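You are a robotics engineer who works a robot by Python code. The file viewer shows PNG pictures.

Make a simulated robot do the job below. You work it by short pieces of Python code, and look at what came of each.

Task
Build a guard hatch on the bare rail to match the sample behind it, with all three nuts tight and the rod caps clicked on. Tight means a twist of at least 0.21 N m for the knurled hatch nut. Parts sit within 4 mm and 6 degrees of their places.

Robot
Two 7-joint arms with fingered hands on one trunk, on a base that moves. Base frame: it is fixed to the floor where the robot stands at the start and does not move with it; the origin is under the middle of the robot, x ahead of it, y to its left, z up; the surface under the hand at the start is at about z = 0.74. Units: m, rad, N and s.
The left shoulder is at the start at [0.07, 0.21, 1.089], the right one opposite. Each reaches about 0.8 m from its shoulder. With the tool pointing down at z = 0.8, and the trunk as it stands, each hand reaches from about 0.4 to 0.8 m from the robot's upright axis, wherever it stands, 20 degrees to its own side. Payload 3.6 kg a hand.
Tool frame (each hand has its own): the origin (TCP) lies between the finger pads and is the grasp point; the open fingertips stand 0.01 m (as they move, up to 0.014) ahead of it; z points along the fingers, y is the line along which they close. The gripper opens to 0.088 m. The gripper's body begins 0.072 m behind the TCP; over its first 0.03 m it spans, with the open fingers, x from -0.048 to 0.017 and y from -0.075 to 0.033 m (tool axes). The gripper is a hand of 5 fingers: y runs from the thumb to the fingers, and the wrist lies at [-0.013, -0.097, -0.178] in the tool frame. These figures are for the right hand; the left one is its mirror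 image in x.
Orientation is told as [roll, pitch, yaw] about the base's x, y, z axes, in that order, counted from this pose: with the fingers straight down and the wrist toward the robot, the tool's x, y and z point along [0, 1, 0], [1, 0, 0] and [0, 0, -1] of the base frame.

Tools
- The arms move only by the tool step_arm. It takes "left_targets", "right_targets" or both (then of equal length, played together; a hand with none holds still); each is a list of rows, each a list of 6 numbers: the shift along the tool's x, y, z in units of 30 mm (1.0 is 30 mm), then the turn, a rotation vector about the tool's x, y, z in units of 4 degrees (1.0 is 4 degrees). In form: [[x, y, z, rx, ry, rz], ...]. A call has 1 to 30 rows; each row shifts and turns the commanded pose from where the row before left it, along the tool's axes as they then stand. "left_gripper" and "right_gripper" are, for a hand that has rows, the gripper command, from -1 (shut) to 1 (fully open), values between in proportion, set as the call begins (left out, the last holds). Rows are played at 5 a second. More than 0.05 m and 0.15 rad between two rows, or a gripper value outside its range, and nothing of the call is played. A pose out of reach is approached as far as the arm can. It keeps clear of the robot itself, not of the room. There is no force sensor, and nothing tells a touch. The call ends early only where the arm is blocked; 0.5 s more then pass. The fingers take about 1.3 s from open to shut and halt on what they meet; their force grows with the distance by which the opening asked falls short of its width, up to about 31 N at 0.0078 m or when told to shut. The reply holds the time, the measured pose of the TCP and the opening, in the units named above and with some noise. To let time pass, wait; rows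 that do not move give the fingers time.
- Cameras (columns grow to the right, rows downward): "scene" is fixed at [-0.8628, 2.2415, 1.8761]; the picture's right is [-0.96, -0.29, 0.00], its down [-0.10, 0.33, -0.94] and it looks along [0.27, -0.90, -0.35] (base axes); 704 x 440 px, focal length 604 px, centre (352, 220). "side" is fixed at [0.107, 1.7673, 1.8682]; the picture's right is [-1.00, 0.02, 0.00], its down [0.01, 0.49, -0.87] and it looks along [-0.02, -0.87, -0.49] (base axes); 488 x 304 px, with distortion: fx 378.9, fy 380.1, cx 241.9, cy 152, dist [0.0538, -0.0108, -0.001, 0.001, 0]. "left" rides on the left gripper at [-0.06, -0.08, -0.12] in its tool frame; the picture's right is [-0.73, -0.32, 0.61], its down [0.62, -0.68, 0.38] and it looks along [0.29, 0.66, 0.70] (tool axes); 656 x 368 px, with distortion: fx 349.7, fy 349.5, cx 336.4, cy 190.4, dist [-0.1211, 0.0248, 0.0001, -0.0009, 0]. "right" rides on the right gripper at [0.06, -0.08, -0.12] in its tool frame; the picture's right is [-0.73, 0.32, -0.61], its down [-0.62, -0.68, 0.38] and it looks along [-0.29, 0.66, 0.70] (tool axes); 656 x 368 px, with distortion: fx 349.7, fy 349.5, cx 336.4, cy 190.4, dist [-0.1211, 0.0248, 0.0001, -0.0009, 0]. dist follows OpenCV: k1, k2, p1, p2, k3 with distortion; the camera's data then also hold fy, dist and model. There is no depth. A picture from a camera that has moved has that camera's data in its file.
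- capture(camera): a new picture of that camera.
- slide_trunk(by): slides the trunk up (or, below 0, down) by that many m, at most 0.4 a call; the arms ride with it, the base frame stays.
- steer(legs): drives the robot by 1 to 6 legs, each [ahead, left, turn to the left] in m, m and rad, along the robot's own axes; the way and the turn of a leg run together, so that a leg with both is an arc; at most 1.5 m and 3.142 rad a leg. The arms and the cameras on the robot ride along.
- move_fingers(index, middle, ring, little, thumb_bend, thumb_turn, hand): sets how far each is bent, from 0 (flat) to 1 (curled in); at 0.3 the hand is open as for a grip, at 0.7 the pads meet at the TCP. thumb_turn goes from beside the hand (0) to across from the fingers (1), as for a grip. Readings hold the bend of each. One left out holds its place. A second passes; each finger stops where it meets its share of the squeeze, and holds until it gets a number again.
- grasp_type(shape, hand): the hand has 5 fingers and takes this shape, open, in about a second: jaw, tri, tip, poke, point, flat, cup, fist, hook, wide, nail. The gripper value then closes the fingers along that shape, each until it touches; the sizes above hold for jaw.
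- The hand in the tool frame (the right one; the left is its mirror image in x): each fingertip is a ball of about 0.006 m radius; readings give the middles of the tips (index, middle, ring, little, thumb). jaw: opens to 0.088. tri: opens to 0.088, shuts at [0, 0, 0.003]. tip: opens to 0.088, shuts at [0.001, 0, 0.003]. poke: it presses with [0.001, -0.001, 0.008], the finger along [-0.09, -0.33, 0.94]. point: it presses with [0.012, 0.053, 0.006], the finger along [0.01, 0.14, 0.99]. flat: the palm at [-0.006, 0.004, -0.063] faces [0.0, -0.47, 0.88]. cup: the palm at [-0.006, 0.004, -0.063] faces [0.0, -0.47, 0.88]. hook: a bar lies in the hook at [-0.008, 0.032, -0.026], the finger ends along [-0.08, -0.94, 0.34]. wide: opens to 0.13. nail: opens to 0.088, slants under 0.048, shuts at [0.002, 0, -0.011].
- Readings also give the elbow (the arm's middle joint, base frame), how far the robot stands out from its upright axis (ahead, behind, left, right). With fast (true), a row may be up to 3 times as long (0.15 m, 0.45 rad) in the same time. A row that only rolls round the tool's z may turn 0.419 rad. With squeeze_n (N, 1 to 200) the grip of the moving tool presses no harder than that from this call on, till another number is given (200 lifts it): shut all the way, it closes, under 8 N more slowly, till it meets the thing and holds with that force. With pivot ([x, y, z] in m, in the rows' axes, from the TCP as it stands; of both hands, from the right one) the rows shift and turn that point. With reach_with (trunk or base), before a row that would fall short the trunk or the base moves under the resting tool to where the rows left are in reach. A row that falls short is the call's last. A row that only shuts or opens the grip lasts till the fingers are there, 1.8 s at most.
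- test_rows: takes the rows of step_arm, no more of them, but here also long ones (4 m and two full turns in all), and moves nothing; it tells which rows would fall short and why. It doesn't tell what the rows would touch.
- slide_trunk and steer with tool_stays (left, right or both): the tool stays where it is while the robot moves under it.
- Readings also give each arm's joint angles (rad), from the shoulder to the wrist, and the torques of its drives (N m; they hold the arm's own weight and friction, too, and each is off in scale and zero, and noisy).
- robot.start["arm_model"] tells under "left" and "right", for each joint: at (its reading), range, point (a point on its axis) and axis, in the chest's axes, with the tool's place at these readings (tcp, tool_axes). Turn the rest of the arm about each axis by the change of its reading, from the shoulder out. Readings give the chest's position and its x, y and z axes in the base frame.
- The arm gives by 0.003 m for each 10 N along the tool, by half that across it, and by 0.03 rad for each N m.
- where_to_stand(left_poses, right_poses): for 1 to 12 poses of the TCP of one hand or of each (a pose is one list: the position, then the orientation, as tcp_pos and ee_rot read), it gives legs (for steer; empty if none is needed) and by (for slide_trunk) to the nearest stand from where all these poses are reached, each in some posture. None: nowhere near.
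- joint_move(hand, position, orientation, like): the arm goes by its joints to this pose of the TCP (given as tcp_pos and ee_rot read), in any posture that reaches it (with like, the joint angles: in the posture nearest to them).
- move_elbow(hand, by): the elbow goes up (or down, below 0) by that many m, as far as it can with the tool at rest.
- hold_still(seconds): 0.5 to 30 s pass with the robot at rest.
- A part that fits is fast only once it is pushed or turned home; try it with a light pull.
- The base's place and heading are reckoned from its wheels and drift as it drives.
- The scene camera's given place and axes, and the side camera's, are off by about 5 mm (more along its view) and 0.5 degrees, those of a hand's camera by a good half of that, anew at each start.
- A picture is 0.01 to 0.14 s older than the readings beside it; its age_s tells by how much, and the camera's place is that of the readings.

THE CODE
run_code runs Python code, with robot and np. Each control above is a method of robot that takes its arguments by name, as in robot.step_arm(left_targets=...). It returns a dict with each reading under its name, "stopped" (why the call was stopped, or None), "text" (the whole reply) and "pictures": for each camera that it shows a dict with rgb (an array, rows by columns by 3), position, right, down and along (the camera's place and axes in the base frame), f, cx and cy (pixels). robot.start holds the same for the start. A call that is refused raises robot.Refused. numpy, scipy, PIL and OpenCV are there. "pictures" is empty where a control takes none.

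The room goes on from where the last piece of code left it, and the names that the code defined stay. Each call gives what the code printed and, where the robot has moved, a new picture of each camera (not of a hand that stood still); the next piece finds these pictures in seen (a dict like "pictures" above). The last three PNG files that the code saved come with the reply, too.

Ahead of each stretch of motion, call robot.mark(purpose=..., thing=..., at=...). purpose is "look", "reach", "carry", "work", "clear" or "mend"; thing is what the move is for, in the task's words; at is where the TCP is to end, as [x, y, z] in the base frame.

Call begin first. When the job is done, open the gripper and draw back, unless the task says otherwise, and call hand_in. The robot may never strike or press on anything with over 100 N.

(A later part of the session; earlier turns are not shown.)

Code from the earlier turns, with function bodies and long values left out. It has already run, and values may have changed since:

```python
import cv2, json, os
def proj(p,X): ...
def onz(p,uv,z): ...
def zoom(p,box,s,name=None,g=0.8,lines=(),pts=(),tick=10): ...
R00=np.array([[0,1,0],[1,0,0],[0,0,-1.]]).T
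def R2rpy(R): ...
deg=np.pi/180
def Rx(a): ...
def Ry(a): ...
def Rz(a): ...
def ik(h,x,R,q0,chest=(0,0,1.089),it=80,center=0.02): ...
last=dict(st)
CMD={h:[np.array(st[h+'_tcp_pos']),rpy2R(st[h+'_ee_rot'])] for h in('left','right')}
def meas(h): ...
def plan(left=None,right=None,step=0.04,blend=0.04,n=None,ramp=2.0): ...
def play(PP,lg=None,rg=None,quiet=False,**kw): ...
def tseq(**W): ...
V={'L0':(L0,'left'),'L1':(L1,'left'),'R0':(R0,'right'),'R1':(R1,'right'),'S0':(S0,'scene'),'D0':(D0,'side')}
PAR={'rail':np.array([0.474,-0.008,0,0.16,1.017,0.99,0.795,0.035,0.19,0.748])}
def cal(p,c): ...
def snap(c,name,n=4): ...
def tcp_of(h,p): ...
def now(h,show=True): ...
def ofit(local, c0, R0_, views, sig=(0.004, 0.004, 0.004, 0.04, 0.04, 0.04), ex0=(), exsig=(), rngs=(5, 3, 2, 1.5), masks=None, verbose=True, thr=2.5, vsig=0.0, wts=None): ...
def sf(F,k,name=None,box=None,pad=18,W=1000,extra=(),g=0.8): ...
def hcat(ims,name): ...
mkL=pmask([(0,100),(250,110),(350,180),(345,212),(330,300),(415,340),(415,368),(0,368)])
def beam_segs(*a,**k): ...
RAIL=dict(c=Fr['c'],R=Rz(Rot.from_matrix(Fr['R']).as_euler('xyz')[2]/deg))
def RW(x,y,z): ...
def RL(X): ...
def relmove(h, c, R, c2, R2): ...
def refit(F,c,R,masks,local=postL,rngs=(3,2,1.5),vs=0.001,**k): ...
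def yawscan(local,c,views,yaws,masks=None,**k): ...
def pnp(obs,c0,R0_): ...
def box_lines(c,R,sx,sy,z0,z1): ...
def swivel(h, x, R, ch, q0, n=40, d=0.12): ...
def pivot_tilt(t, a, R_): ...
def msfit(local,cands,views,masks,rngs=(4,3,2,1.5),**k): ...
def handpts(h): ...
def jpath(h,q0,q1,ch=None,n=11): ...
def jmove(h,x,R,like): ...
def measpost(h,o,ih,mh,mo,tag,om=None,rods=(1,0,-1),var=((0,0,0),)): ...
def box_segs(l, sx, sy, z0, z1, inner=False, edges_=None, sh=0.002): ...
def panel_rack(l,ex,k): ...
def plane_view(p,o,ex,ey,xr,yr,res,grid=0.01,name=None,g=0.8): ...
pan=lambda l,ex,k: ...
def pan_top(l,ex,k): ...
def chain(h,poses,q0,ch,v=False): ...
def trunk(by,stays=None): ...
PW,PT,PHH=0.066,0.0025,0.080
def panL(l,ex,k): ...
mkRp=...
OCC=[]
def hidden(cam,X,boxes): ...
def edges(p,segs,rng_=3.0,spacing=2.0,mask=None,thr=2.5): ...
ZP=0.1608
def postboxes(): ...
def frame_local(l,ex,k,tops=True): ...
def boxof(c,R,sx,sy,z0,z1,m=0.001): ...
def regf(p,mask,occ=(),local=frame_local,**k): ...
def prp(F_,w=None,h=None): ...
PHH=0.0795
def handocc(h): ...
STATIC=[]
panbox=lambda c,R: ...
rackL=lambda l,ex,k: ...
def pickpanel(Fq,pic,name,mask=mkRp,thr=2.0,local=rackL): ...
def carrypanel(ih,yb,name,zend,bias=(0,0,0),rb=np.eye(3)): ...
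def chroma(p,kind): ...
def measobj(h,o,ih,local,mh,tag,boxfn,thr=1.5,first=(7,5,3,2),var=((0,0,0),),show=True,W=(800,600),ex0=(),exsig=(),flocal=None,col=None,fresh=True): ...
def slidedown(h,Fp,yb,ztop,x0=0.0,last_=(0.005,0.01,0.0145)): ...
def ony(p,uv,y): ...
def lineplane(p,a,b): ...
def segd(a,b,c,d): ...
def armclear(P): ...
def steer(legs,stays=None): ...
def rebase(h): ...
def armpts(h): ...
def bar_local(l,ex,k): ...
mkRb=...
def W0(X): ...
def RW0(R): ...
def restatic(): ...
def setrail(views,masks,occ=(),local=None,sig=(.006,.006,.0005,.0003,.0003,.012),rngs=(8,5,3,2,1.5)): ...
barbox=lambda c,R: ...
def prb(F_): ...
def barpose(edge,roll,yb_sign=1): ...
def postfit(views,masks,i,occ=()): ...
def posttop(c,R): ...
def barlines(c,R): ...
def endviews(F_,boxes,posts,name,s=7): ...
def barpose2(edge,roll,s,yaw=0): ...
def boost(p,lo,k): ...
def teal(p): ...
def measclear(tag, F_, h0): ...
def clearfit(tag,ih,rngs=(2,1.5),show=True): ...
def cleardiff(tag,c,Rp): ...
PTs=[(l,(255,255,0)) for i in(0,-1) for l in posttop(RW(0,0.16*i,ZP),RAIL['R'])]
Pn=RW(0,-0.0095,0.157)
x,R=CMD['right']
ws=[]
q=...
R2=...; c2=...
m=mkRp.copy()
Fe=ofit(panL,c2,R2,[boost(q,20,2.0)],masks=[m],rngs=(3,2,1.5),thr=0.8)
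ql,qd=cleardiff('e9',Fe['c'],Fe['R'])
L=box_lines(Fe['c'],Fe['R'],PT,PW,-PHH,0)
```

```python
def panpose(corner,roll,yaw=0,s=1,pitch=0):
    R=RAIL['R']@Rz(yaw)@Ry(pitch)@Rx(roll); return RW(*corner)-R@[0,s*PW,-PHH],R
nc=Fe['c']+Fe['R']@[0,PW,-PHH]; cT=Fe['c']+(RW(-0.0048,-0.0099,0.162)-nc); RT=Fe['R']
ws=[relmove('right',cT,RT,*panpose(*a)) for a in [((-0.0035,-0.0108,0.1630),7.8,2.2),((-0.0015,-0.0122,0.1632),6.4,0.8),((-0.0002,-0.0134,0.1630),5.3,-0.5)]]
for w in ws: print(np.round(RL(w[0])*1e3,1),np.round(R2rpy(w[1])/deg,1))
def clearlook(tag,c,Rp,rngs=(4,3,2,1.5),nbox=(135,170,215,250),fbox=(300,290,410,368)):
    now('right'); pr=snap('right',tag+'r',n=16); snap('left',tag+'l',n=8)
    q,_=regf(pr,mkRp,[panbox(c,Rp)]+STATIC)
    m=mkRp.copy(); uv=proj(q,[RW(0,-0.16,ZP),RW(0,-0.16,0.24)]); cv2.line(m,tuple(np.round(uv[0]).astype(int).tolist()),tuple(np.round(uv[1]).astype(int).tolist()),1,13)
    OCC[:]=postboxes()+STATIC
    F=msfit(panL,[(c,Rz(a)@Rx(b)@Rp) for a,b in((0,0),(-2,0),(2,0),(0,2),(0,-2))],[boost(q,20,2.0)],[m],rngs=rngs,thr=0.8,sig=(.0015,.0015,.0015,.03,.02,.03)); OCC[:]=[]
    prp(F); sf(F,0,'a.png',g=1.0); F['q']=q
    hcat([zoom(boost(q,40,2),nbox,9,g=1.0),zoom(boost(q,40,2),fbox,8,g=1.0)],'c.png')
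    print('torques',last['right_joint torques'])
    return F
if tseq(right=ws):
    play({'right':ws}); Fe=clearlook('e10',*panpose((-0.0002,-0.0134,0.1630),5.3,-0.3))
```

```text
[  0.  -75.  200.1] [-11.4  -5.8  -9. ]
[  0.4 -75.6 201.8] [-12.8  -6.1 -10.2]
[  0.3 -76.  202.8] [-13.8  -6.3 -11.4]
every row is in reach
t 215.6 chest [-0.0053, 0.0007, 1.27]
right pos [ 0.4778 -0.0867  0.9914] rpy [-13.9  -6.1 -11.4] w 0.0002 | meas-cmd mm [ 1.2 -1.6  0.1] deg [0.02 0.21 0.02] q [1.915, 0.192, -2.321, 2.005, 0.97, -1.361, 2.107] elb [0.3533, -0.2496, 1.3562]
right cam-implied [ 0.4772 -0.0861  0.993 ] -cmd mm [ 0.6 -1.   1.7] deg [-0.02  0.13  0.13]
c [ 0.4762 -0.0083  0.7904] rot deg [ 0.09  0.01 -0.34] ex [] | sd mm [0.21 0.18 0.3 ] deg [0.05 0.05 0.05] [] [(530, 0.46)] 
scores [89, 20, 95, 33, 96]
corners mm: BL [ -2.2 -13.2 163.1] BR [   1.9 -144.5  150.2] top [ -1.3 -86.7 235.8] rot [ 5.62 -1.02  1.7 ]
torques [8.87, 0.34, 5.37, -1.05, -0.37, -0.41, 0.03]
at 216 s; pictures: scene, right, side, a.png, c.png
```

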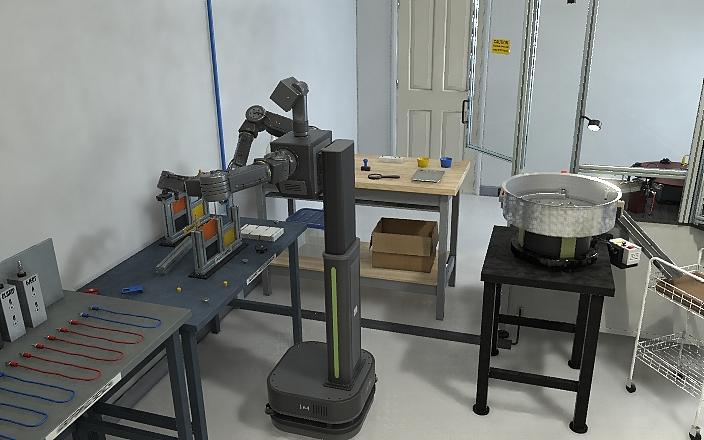

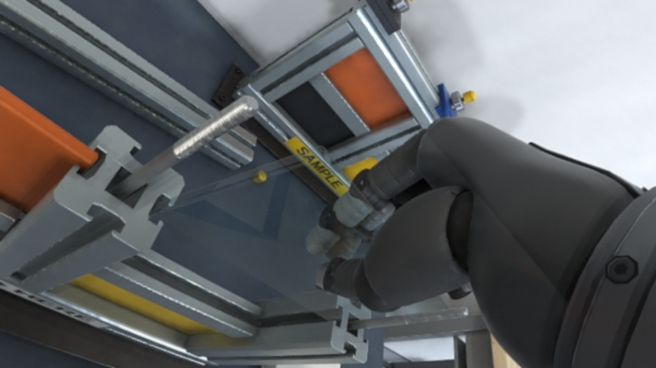

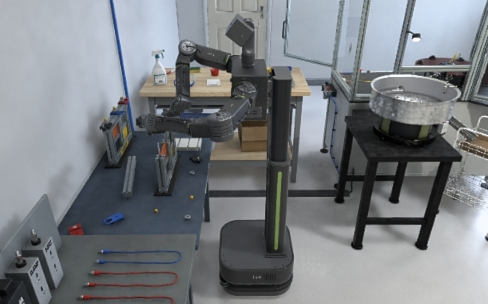

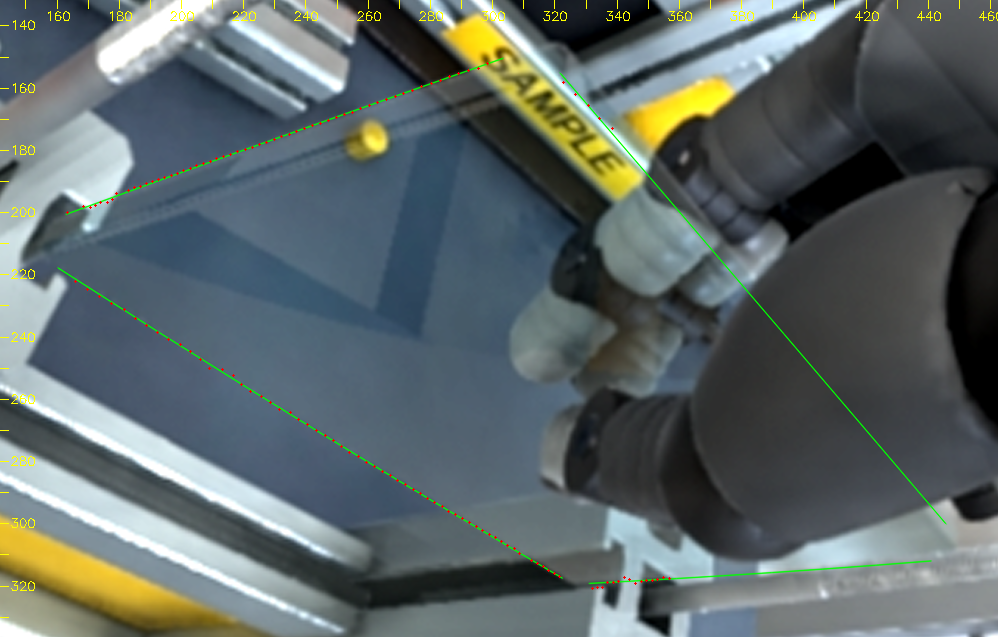

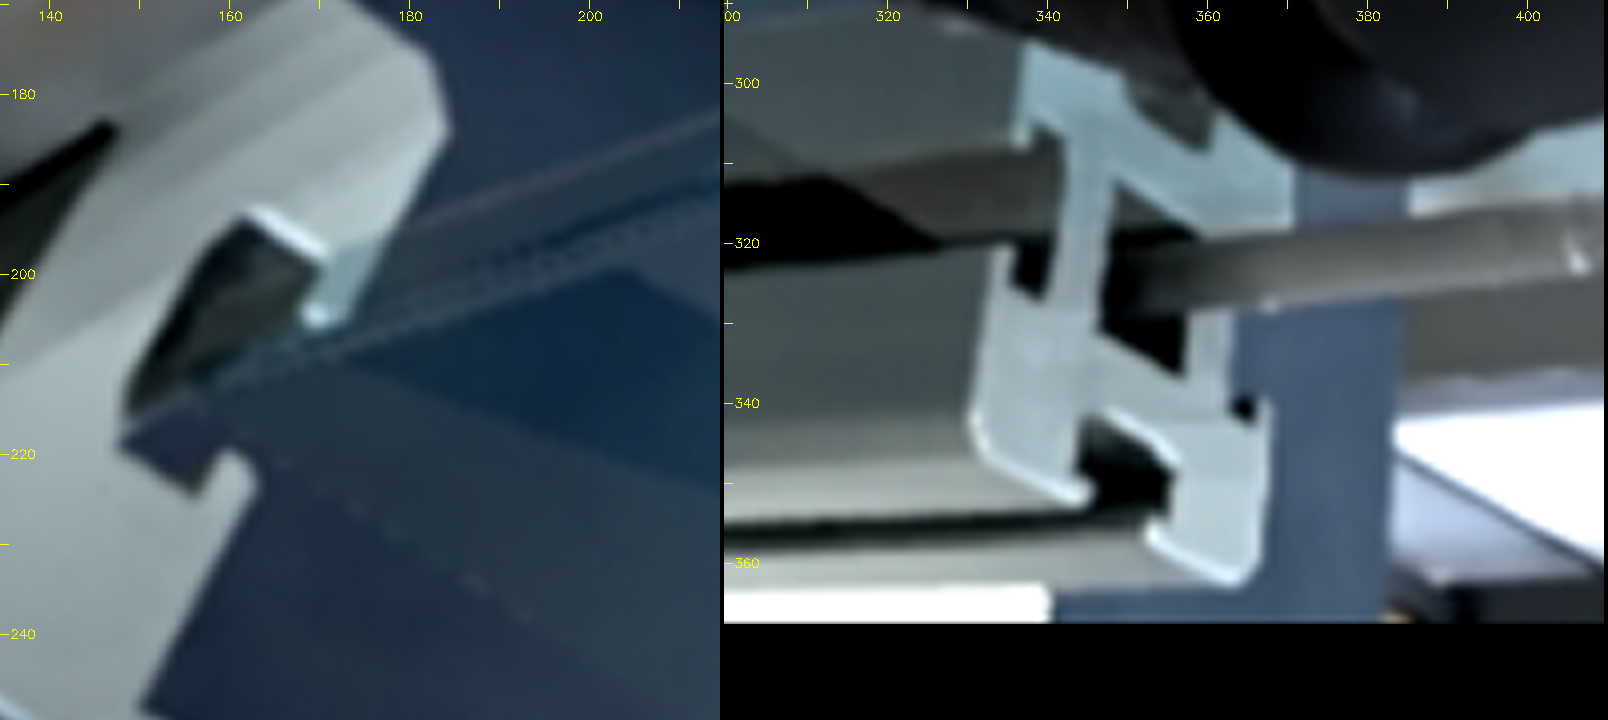

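```python
ws=[relmove('right',Fe['c'],Fe['R'],*panpose(*a)) for a in [((-0.0006,-0.0136,0.1628),5.3,0.2,1,-0.6),((0.0001,-0.0139,0.1618),4.7,-0.4,1,-0.3),((0.0001,-0.0140,0.1590),3.4,-0.4,1,-0.2),((0.0001,-0.0140,0.1555),1.8,-0.4,1,-0.2)]]
for w in ws: print(np.round(RL(w[0])*1e3,1),np.round(R2rpy(w[1])/deg,1))
if tseq(right=ws):
    play({'right':ws}); Fe=clearlook('e11',*panpose((0,-0.014,0.1555),1.8,-0.2))
```

```text
[  0.6 -76.3 202.8] [-14.2  -5.9 -12.9]
[  0.8 -76.2 202.5] [-14.9  -5.8 -13.4]
[  0.9 -75.3 201.1] [-16.2  -6.  -13.3]
[  0.9 -74.1 199.3] [-17.8  -6.3 -13.1]
every row is in reach
t 217.0 chest [-0.0031, 0.0011, 1.2706]
right pos [ 0.4771 -0.0834  0.9895] rpy [-17.6  -6.4 -12.9] w 0.0001 | meas-cmd mm [-0.1 -0.2  1.8] deg [ 0.11 -0.04  0.2 ] q [1.906, 0.119, -2.337, 1.946, 1.044, -1.395, 2.096] elb [0.3561, -0.2289, 1.353]
right cam-implied [ 0.4763 -0.0853  0.9886] -cmd mm [-0.9 -2.1  0.9] deg [ 0.11 -0.09  0.16]
c [ 0.4743 -0.0092  0.7899] rot deg [ 0.06  0.04 -0.22] ex [] | sd mm [0.18 0.21 0.31] deg [0.05 0.05 0.05] [] [(535, 0.56)] 
scores [95, 60, 100, 68, 96]
corners mm: BL [ -0.4 -13.6 155.4] BR [   2.3 -145.5  150.3] top [ -0.9 -82.6 232.3] rot [ 2.18 -1.35  1.11]
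torques [8.42, 0.94, 4.91, -0.94, -0.25, -0.3, 0.03]
at 217 s; pictures: scene, right, side, a.png, c.png
```

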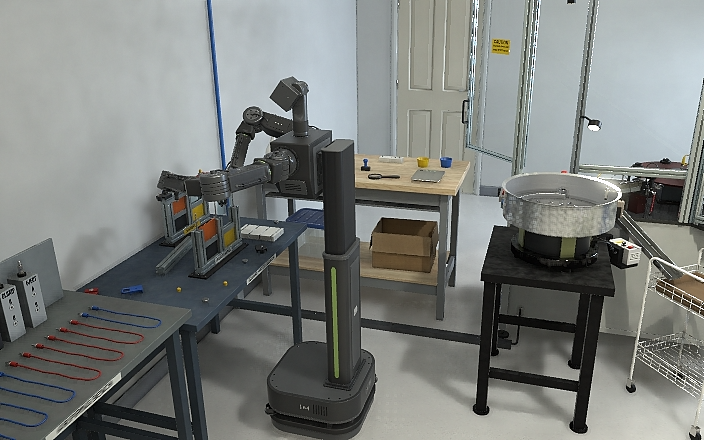

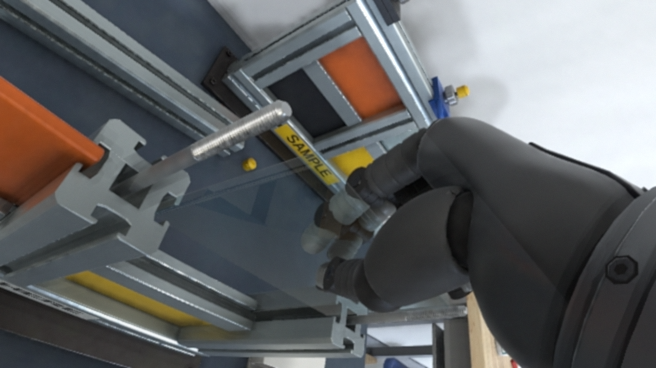

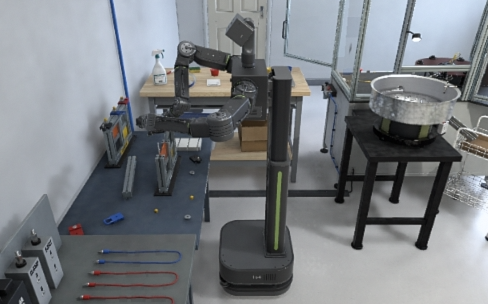

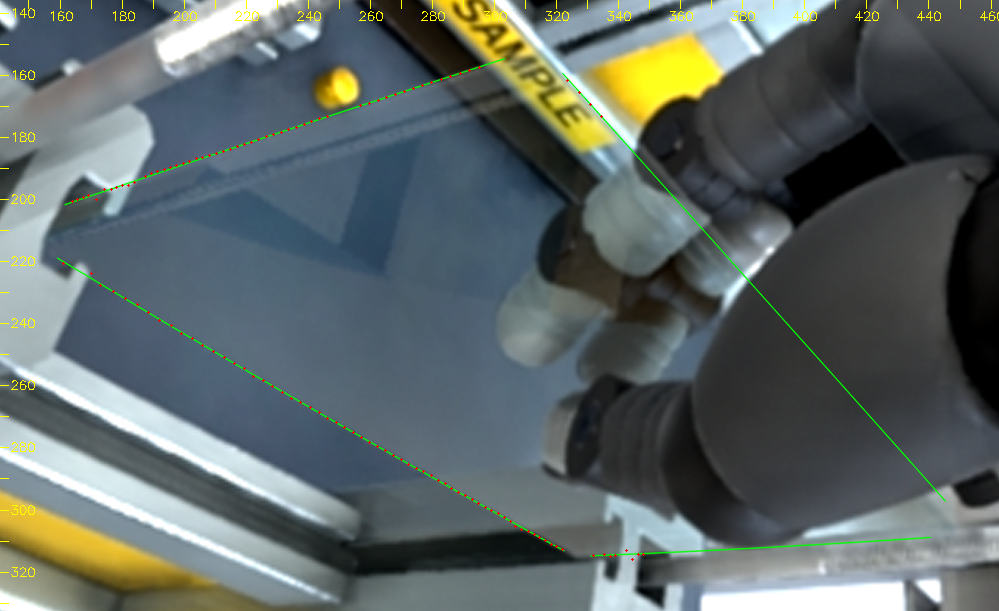

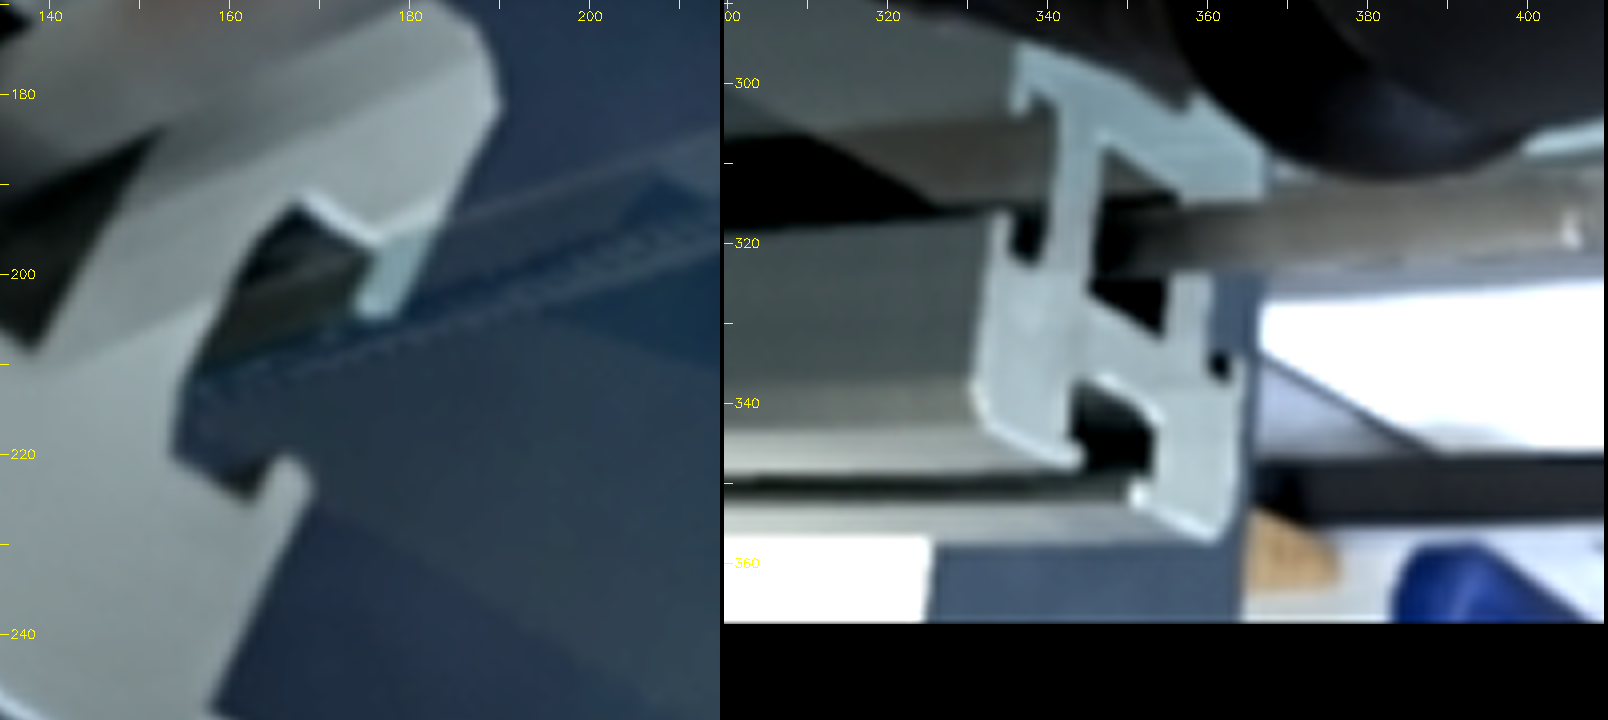

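```python
print(last['right_fingertips'])
robot.mark(purpose='carry',thing='clear panel',at=RW(0,-0.075,0.13).tolist())
ws=[relmove('right',Fe['c'],Fe['R'],*panpose(*a)) for a in [((-0.0001,-0.0139,0.1525),1.0,0.4,1,-0.9),((0,-0.0141,0.149),-0.1,0,1,-0.5),((0,-0.0142,0.1445),-0.3,-0.2,1,-0.3),((0,-0.0142,0.139),-0.3,-0.2,1,-0.3)]]
if tseq(right=ws):
    play({'right':ws}); Fe=clearlook('e12',*panpose((0,-0.014,0.139),-0.1,0.2),nbox=(150,170,230,250)); print(last['right_fingertips'])
```

```text
[[0.0083, 0.003, 0.0027], [-0.0112, 0.0059, 0.0027], [-0.0211, -0.0037, -0.0551], [-0.0303, -0.0047, -0.0583], [-0.0058, -0.009, 0.0019]]
every row is in reach
t 218.6 chest [-0.0028, 0.0014, 1.271]
right pos [ 0.4758 -0.0826  0.9731] rpy [-20.6  -6.1 -14.4] w 0.0 | meas-cmd mm [-1.2 -0.7 -0.8] deg [-0.17 -0.16 -0.25] q [1.902, 0.026, -2.396, 1.885, 1.112, -1.368, 2.115] elb [0.3558, -0.2, 1.3522]
right cam-implied [ 0.4756 -0.0839  0.9741] -cmd mm [-1.3 -2.   0.2] deg [-0.21 -0.09 -0.09]
c [ 0.475  -0.0093  0.7905] rot deg [ 0.01  0.09 -0.23] ex [] | sd mm [0.21 0.23 0.35] deg [0.05 0.05 0.06] [] [(485, 0.77)] 
scores [60, 62, 80, 62, 56]
corners mm: BL [ -2.8 -15.1 138.6] BR [   0.3 -147.1  138.6] top [ -1.2 -81.1 218.1] rot [0.02 0.06 1.35]
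torques [8.69, 0.46, 4.86, -0.79, -0.29, -0.38, 0.06]
[[0.0075, 0.0016, 0.0029], [-0.0052, 0.0053, 0.0012], [-0.0211, -0.0037, -0.0551], [-0.0303, -0.0047, -0.0583], [-0.0058, -0.009, 0.0019]]
at 219 s; pictures: scene, right, side, a.png, c.png
```

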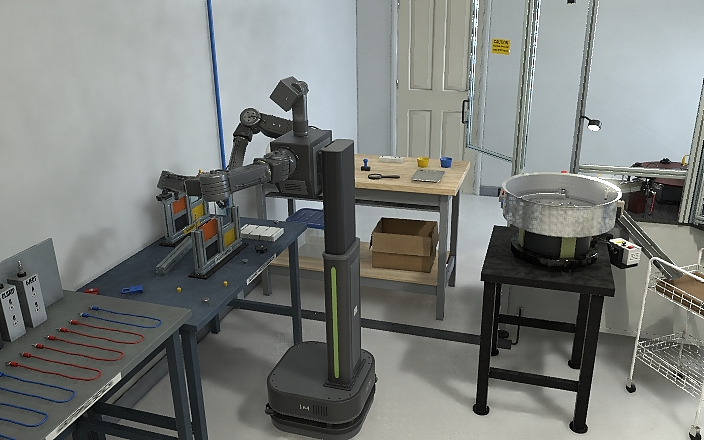

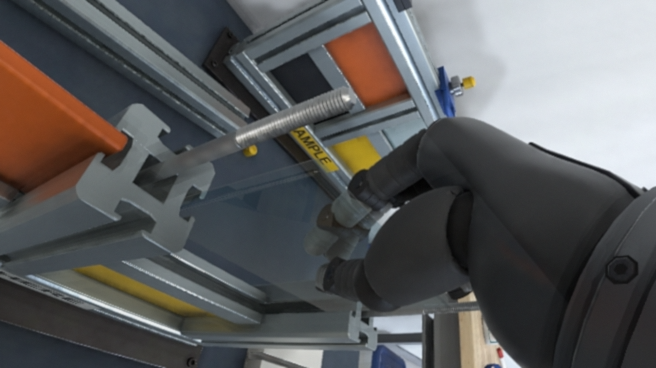

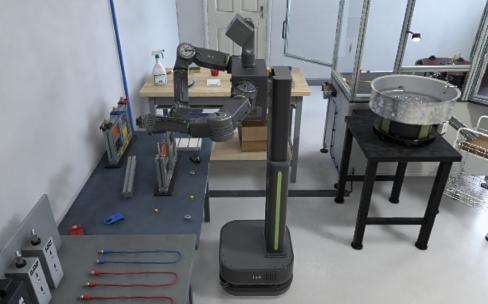

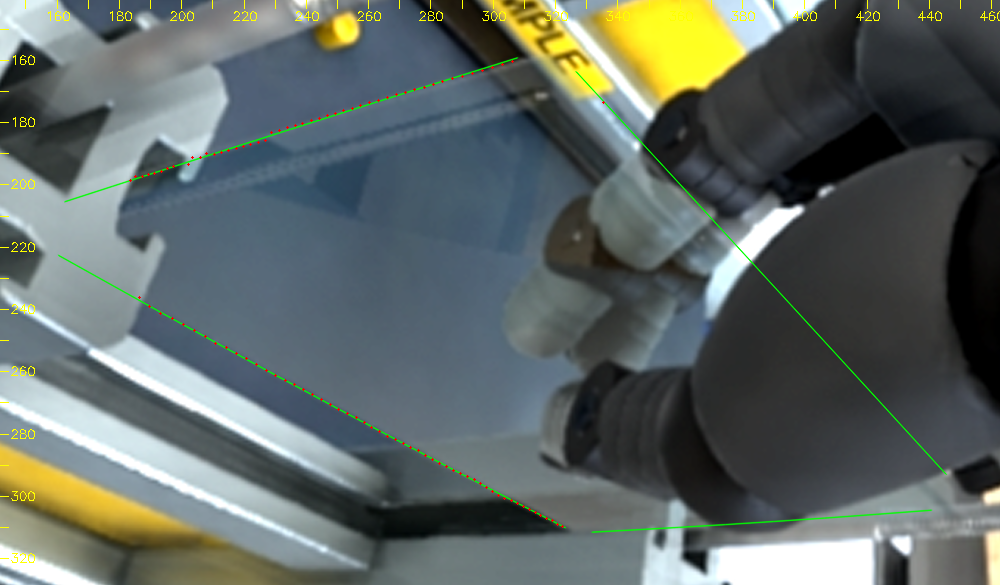

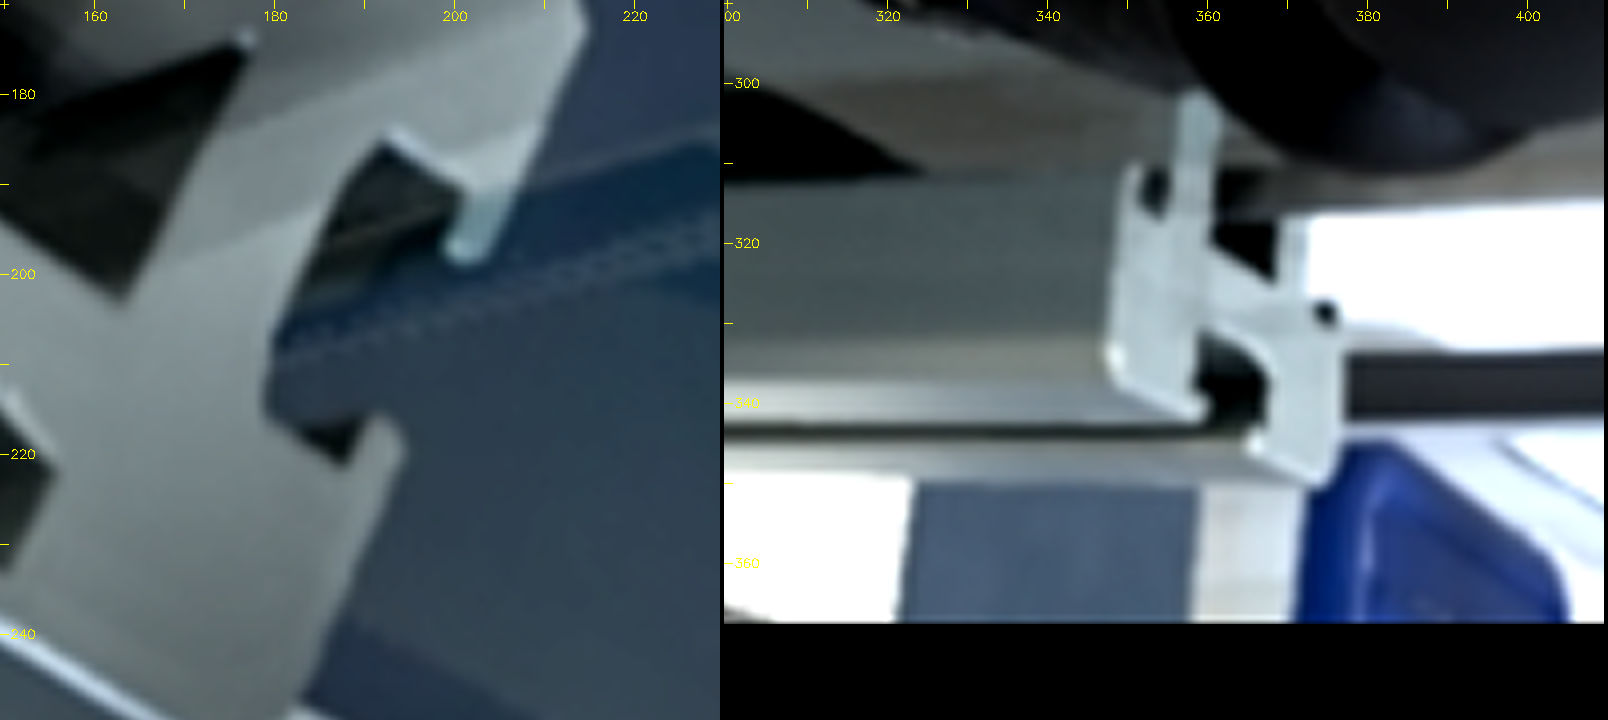

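```python
t=relmove('right',Fe['c'],Fe['R'],*panpose((-0.0002,-0.0143,0.113),-0.1,0.3))
PP=plan(right=[t],n=5,ramp=1)
if tseq(right=PP['right']):
    play(PP,rg=-1,squeeze_n=6); Fe=clearlook('e13',*panpose((0,-0.0143,0.113),-0.1,0.5),nbox=(190,160,290,250),fbox=(270,270,410,350)); print(last['right_fingertips'])
```

```text
every row is in reach
t 220.0 chest [-0.0029, 0.0014, 1.271]
right pos [ 0.4781 -0.0817  0.9488] rpy [-20.8  -6.  -15.2] w 0.0008 | meas-cmd mm [-0.3 -0.7  0.4] deg [-0.23  0.13 -0.03] q [1.833, 0.005, -2.417, 1.826, 1.087, -1.367, 2.133] elb [0.3621, -0.1965, 1.3296]
right cam-implied [ 0.4768 -0.0813  0.9488] -cmd mm [-1.6 -0.2  0.4] deg [-0.21  0.09  0.04]
c [ 0.4759 -0.0076  0.7891] rot deg [ 0.05 -0.07  0.02] ex [] | sd mm [0.17 0.22 0.22] deg [0.05 0.04 0.05] [] [(505, 0.48)] 
scores [56, 23, 42, 56, 54]
corners mm: BL [  1.4 -15.1 115. ] BR [   1.3 -147.1  114. ] top [  0.9 -81.7 194. ] rot [ 0.43 -0.34 -0.06]
torques [8.96, 0.44, 4.24, -1.14, -0.37, -0.41, 0.11]
[[0.0067, 0.0035, 0.0032], [-0.0077, 0.0065, 0.0027], [-0.0211, -0.0037, -0.0551], [-0.0303, -0.0047, -0.0583], [-0.0058, -0.0085, 0.0017]]
at 220 s; pictures: scene, right, side, a.png
```

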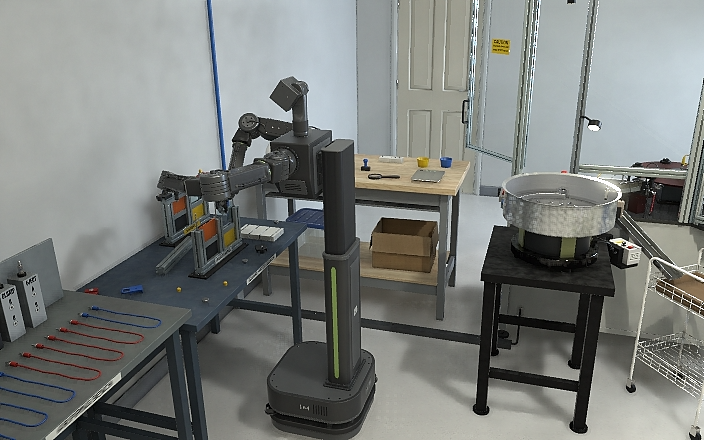

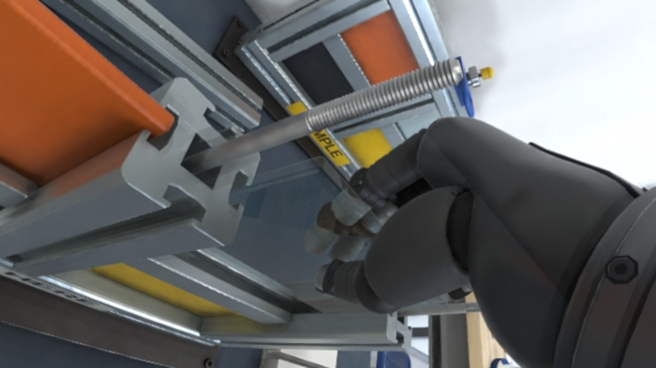

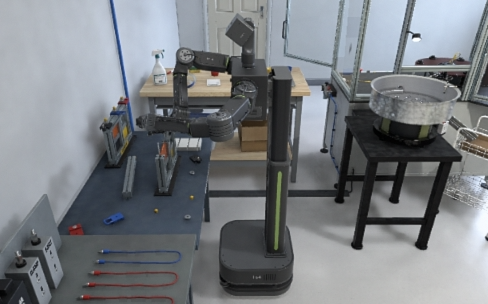

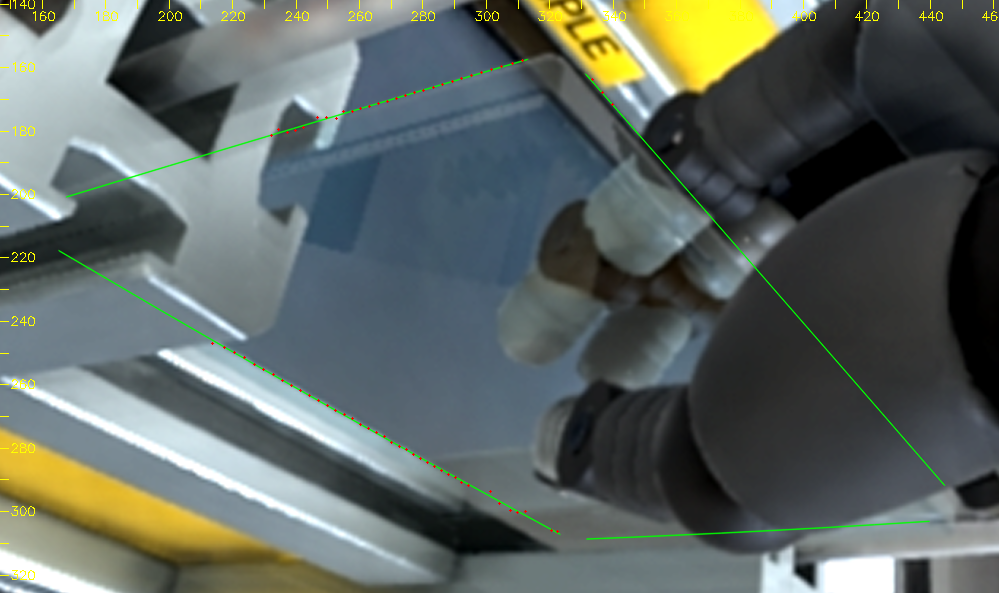

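```python
x,R=now('right',False)
for dz in(0,-0.015,-0.03):
    xx=x+[0,0,dz]
    print(dz,'rod tip in tool',np.round(R.T@(RW(0,0,0.235)-xx)*1e3),'rod mid',np.round(R.T@(RW(0,0,0.2)-xx)*1e3),'post corner',np.round(R.T@(RW(-0.02,-0.02,ZP)-xx)*1e3),np.round(R.T@(RW(0.02,-0.02,ZP)-xx)*1e3),'cam',np.round(RL(xx+R@[0.06,-0.08,-0.12])*1e3))
pl=cal(*V['e13l']); zoom(pl,(440,0,656,240),4.5,'a.png',g=0.8)
```

```text
0 rod tip in tool [ 38. -12. -96.] rod mid [ 50. -15. -63.] post corner [ 41. -33. -20.] [ 52.   5. -20.] cam [-59.  46. 242.]
-0.015 rod tip in tool [  33.  -10. -110.] rod mid [ 45. -14. -77.] post corner [ 35. -32. -34.] [ 47.   7. -34.] cam [-59.  46. 227.]
-0.03 rod tip in tool [  27.   -9. -124.] rod mid [ 40. -12. -91.] post corner [ 30. -30. -48.] [ 41.   8. -48.] cam [-59.  46. 212.]
at 220 s; pictures: a.png
```

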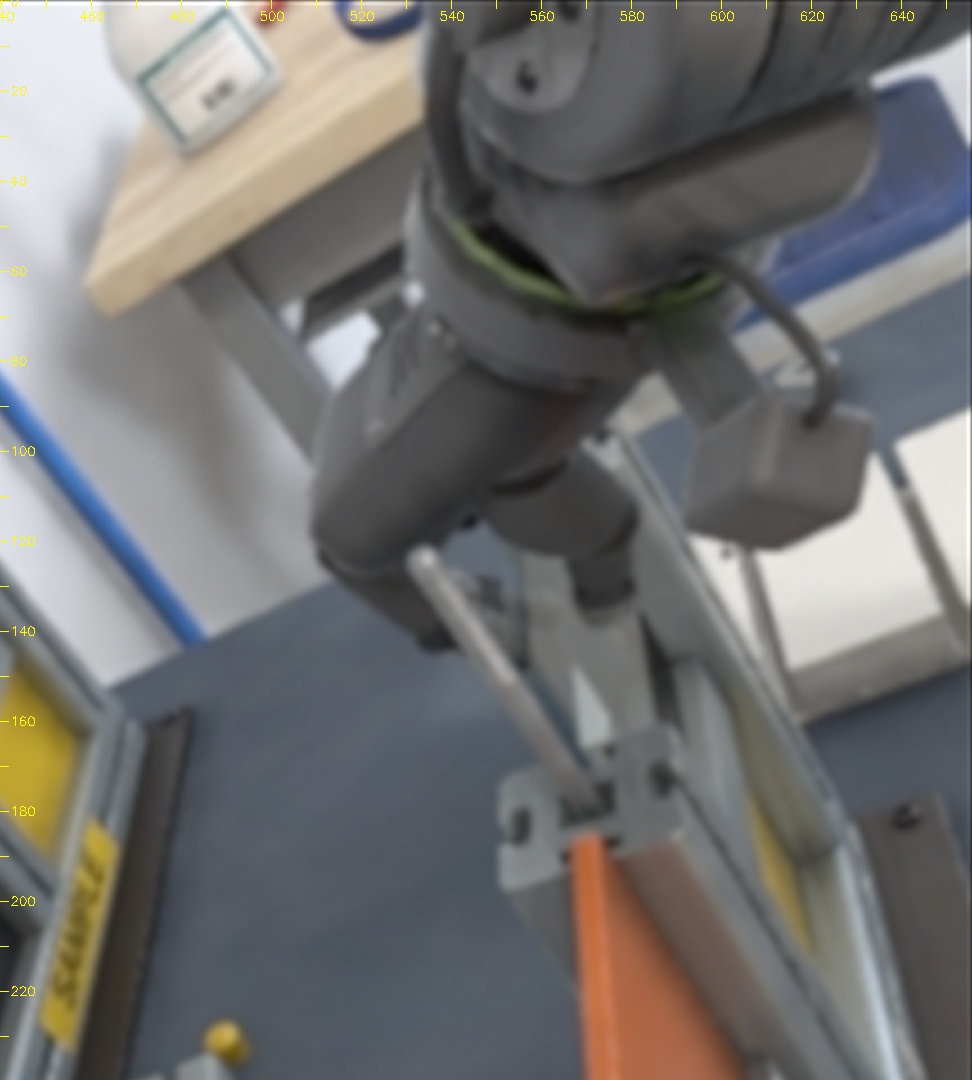

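```python
x,R=CMD['right']; d=np.array([-0.0009,0.0003,0])
ws=[(x+d*min(1,z/0.01)+[0,0,-z],R) for z in(0.005,0.012,0.019,0.024,0.0275,0.030)]
if tseq(right=ws):
    play({'right':ws}); Fe=clearlook('e14',*panpose((0.0003,-0.0145,0.085),0.2,0),nbox=(230,130,350,250),fbox=(270,250,430,350)); print(last['right_fingertips'])
```

```text
every row is in reach
t 221.5 chest [-0.0048, 0.0011, 1.2719]
right pos [ 0.4769 -0.0823  0.9191] rpy [-20.8  -6.  -15.2] w 0.0008 | meas-cmd mm [-0.6 -1.6  0.7] deg [-0.23  0.13 -0.03] q [1.759, -0.026, -2.457, 1.768, 1.047, -1.349, 2.168] elb [0.3655, -0.1862, 1.3076]
right cam-implied [ 0.4767 -0.0818  0.9189] -cmd mm [-0.8 -1.1  0.5] deg [-0.19  0.03  0.04]
c [ 0.4766 -0.0086  0.7889] rot deg [ 0.02 -0.05  0.01] ex [] | sd mm [0.2  0.25 0.19] deg [0.05 0.04 0.06] [] [(367, 0.46)] 
scores [6, 6, 5, 8, 6]
corners mm: BL [ -0.3 -11.9  86.6] BR [  -0.7 -143.8   82.4] top [  0.1 -80.4 163.9] rot [ 1.81  0.42 -0.18]
torques [8.55, 0.1, 4.09, -0.7, -0.16, -0.32, 0.08]
[[0.0067, 0.0035, 0.0032], [-0.0077, 0.0065, 0.0027], [-0.0211, -0.0037, -0.0551], [-0.0303, -0.0047, -0.0583], [-0.0058, -0.0085, 0.0017]]
at 222 s; pictures: scene, right, side, a.png
```

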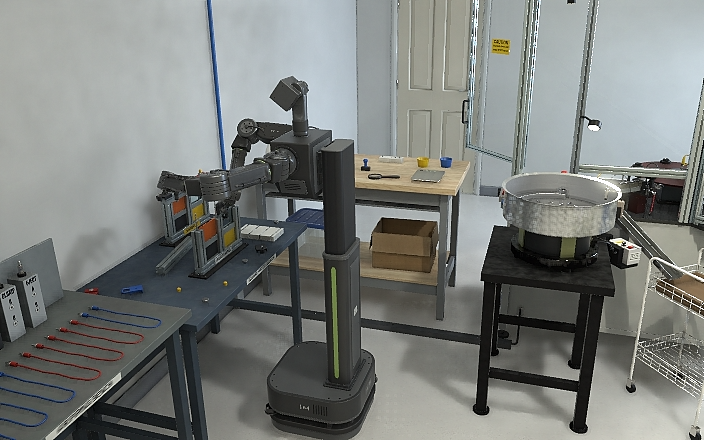

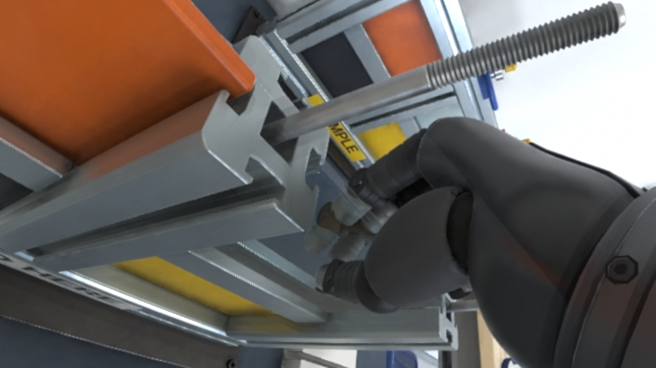

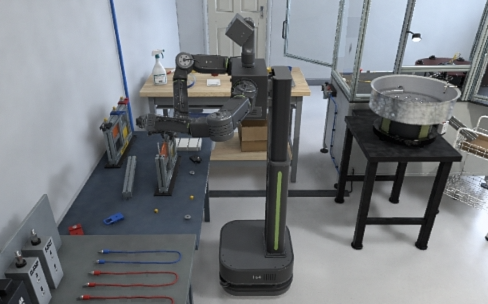

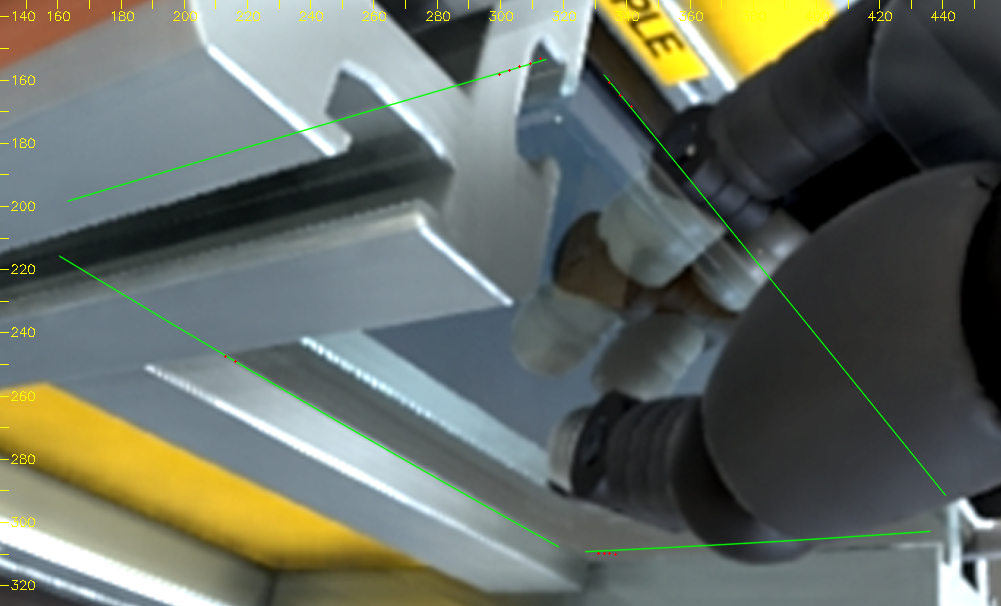

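```python
def top_local(l,ex,k):
    Lh=0.18+(ex[0] if len(ex) else 0); a=0.02
    sg=beam_segs(l,-Lh+0.004,Lh-0.004,0.0,skip=(),low=True)
    for s in(1,-1):
        y=s*Lh
        if l[2]>a+0.005:
            for t in(1,-1): sg.append(([t*0.006,y,a],[t*0.0165,y,a],0))
        for t in(1,-1):
            if l[0]*t>a+0.005 or l[1]*s>Lh:
                for u in(1,-1): sg.append(([t*a,y,u*0.006],[t*a,y,u*0.0165],0))
    return sg
topbox=lambda c,R:boxof(c,R,0.02,0.18,-0.02,0.02)
vs=[];ms=[]
for t in ['e1r','e6r','d1r','o2r']:
    q,_=regf(cal(*V[t]),mkRp,STATIC,verbose=False); vs.append(q); ms.append(mkRp)
q,_=regf(cal(*V['L15']),mkL,STATIC,verbose=False); vs.append(q); ms.append(mkL)
c0=W0([0.68,0.03,0.761]); R0_=RW0(Rz(8))
hcat([zoom(vs[0],(20,10,340,240),2.6,lines=box_lines(c0,R0_,0.02,0.18,-0.02,0.02)),zoom(vs[4],(430,200,530,368),3.5,lines=box_lines(c0,R0_,0.02,0.18,-0.02,0.02))],'a.png')
```

```text
at 222 s; pictures: a.png
```

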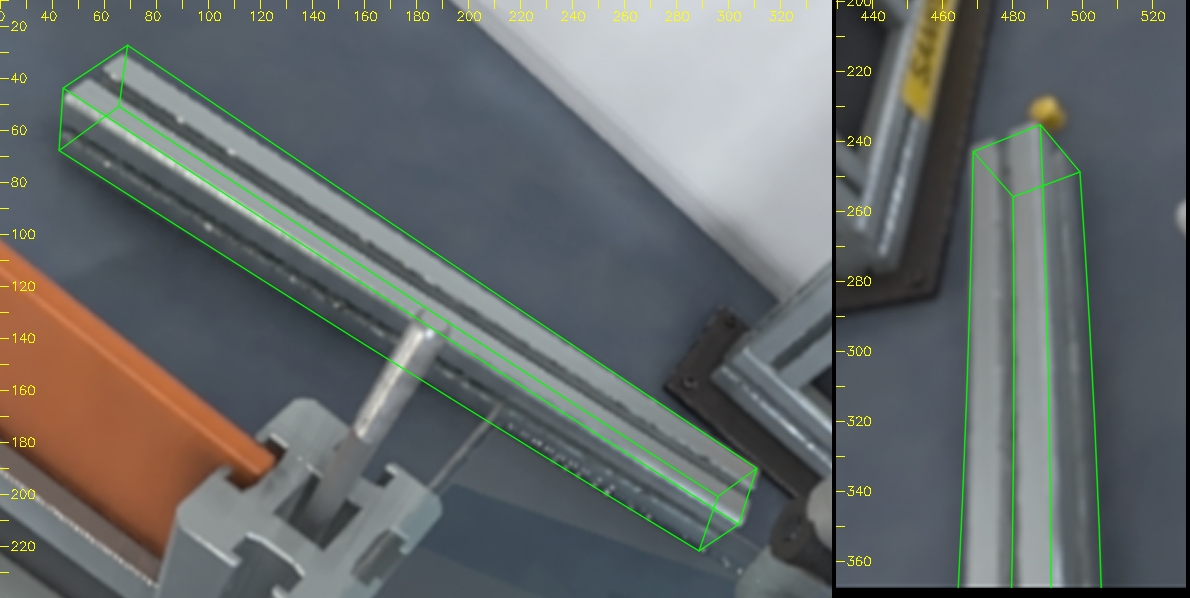

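```python
OCC[:]=postboxes()+STATIC
FT=ofit(top_local,c0,R0_,[vs[0],vs[1],vs[2],vs[4]],masks=[mkRp,mkRp,mkRb,mkL],sig=(.004,.004,.0005,.002,.002,.03),vsig=0.0007,ex0=(0,),exsig=(0.002,)); OCC[:]=[]
GY=0.105
def topgrip(c,R,h,dz=0.0):
    s=1 if h=='left' else -1; Rt=R@R00
    return c+R@[0,s*GY,dz]-Rt@[0,-0.005,0.003],Rt
for bx in(0.08,0.12,0.16,0.2):
  for zt in(1.15,1.21,1.27):
    ch=np.array([bx,0.0,zt]); out=[]
    for h in('left','right'):
        x,R=topgrip(FT['c'],FT['R'],h)
        q,e,m,P=ik(h,x,R,[1.4,0.6,-2.1,1.6,0.4,-0.9,1.9],ch,it=100)
        out.append('%s e%.3f m%.2f(j%d) q4 %.2f clr %s'%(h[0],e,m.min(),m.argmin()+1,q[3],armclear(P)))
    print(bx,zt,out)
```

```text
c [0.6791 0.0293 0.7609] rot deg [ 0.04 -0.07  9.71] ex [-0.0003] | sd mm [0.57 0.53 0.47] deg [0.11 0.11 0.11] [0.45] [(259, 0.2), (239, 0.24), (218, 0.31), (164, 0.23)] ('voff', array([-0.2,  0.2, -0. ,  0.1,  0.1, -0. ,  0.2, -0.2, -0.1, -0.2, -0.1, -0.1]))
0.08 1.15 ['l e0.000 m0.36(j6) q4 1.50 clr [np.float64(0.208), np.float64(0.062)]', 'r e0.000 m0.59(j6) q4 1.27 clr [np.float64(0.146), np.float64(0.051)]']
0.08 1.21 ['l e0.000 m0.44(j6) q4 1.34 clr [np.float64(0.2), np.float64(0.056)]', 'r e0.000 m0.69(j6) q4 1.07 clr [np.float64(0.135), np.float64(0.039)]']
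0.08 1.27 ['l e0.000 m0.56(j6) q4 1.10 clr [np.float64(0.188), np.float64(0.047)]', 'r e0.000 m0.59(j2) q4 0.77 clr [np.float64(0.126), np.float64(0.018)]']
0.12 1.15 ['l e0.000 m0.29(j6) q4 1.69 clr [np.float64(0.209), np.float64(0.071)]', 'r e0.000 m0.51(j6) q4 1.48 clr [np.float64(0.158), np.float64(0.071)]']
0.12 1.21 ['l e0.000 m0.36(j6) q4 1.52 clr [np.float64(0.208), np.float64(0.066)]', 'r e0.000 m0.60(j6) q4 1.31 clr [np.float64(0.15), np.float64(0.06)]']
0.12 1.27 ['l e0.000 m0.46(j6) q4 1.31 clr [np.float64(0.198), np.float64(0.059)]', 'r e0.000 m0.72(j2) q4 1.07 clr [np.float64(0.137), np.float64(0.045)]']
0.16 1.15 ['l e0.000 m0.22(j6) q4 1.85 clr [np.float64(0.203), np.float64(0.079)]', 'r e0.000 m0.43(j6) q4 1.66 clr [np.float64(0.161), np.float64(0.087)]']
0.16 1.21 ['l e0.000 m0.28(j6) q4 1.69 clr [np.float64(0.21), np.float64(0.075)]', 'r e0.000 m0.52(j6) q4 1.50 clr [np.float64(0.161), np.float64(0.078)]']
0.16 1.27 ['l e0.000 m0.38(j6) q4 1.48 clr [np.float64(0.208), np.float64(0.068)]', 'r e0.000 m0.64(j6) q4 1.28 clr [np.float64(0.152), np.float64(0.066)]']
0.2 1.15 ['l e0.000 m0.15(j6) q4 1.99 clr [np.float64(0.192), np.float64(0.086)]', 'r e0.000 m0.36(j6) q4 1.82 clr [np.float64(0.157), np.float64(0.102)]']
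0.2 1.21 ['l e0.000 m0.19(j6) q4 1.83 clr [np.float64(0.206), np.float64(0.081)]', 'r e0.000 m0.43(j6) q4 1.66 clr [np.float64(0.165), np.float64(0.094)]']
0.2 1.27 ['l e0.000 m0.29(j6) q4 1.63 clr [np.float64(0.212), np.float64(0.075)]', 'r e0.000 m0.55(j6) q4 1.46 clr [np.float64(0.165), np.float64(0.082)]']
at 222 s; pictures: none, as the robot has not moved
```

```python
sc=snap('scene','S1',n=8); sd=snap('side','D1',n=8)
def circ(c,axis,r,n=24):
    a=np.array(axis)/np.linalg.norm(axis); u=np.cross(a,[0.3,0.5,0.8]); u/=np.linalg.norm(u); v=np.cross(a,u)
    return [c+r*(np.cos(t)*u+np.sin(t)*v) for t in np.linspace(0,2*np.pi,n)]
L=[]
for h in('left','right'):
    P=armpts(h); print(h,np.round(P,3))
    L.append(([P[1],P[3],P[5],P[6],meas(h)[0]],(255,0,0)))
    L.append(circ(P[5],P[5]-sd['position'],0.05)); L.append(circ((P[5]+P[3])/2,P[5]-sd['position'],0.05))
hcat([zoom(sd,(110,50,270,190),5.5,g=0.7,lines=L),zoom(sd,(110,50,270,190),5.5,g=0.7)],'a.png')
hcat([zoom(sc,(150,100,330,250),5,g=0.7,lines=L),zoom(sc,(150,100,330,250),5,g=0.7)],'b.png')
```

```text
left [[0.064 0.144 1.272]
 [0.064 0.211 1.272]
 [0.084 0.301 1.274]
 [0.158 0.505 1.276]
 [0.253 0.484 1.263]
 [0.423 0.386 1.237]
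 [0.448 0.343 1.215]]
right [[ 0.062 -0.141  1.272]
 [ 0.062 -0.209  1.272]
 [ 0.152 -0.207  1.289]
 [ 0.367 -0.184  1.307]
 [ 0.39  -0.123  1.235]
 [ 0.377 -0.002  1.079]
 [ 0.409 -0.026  1.042]]
at 222 s; pictures: a.png, b.png
```

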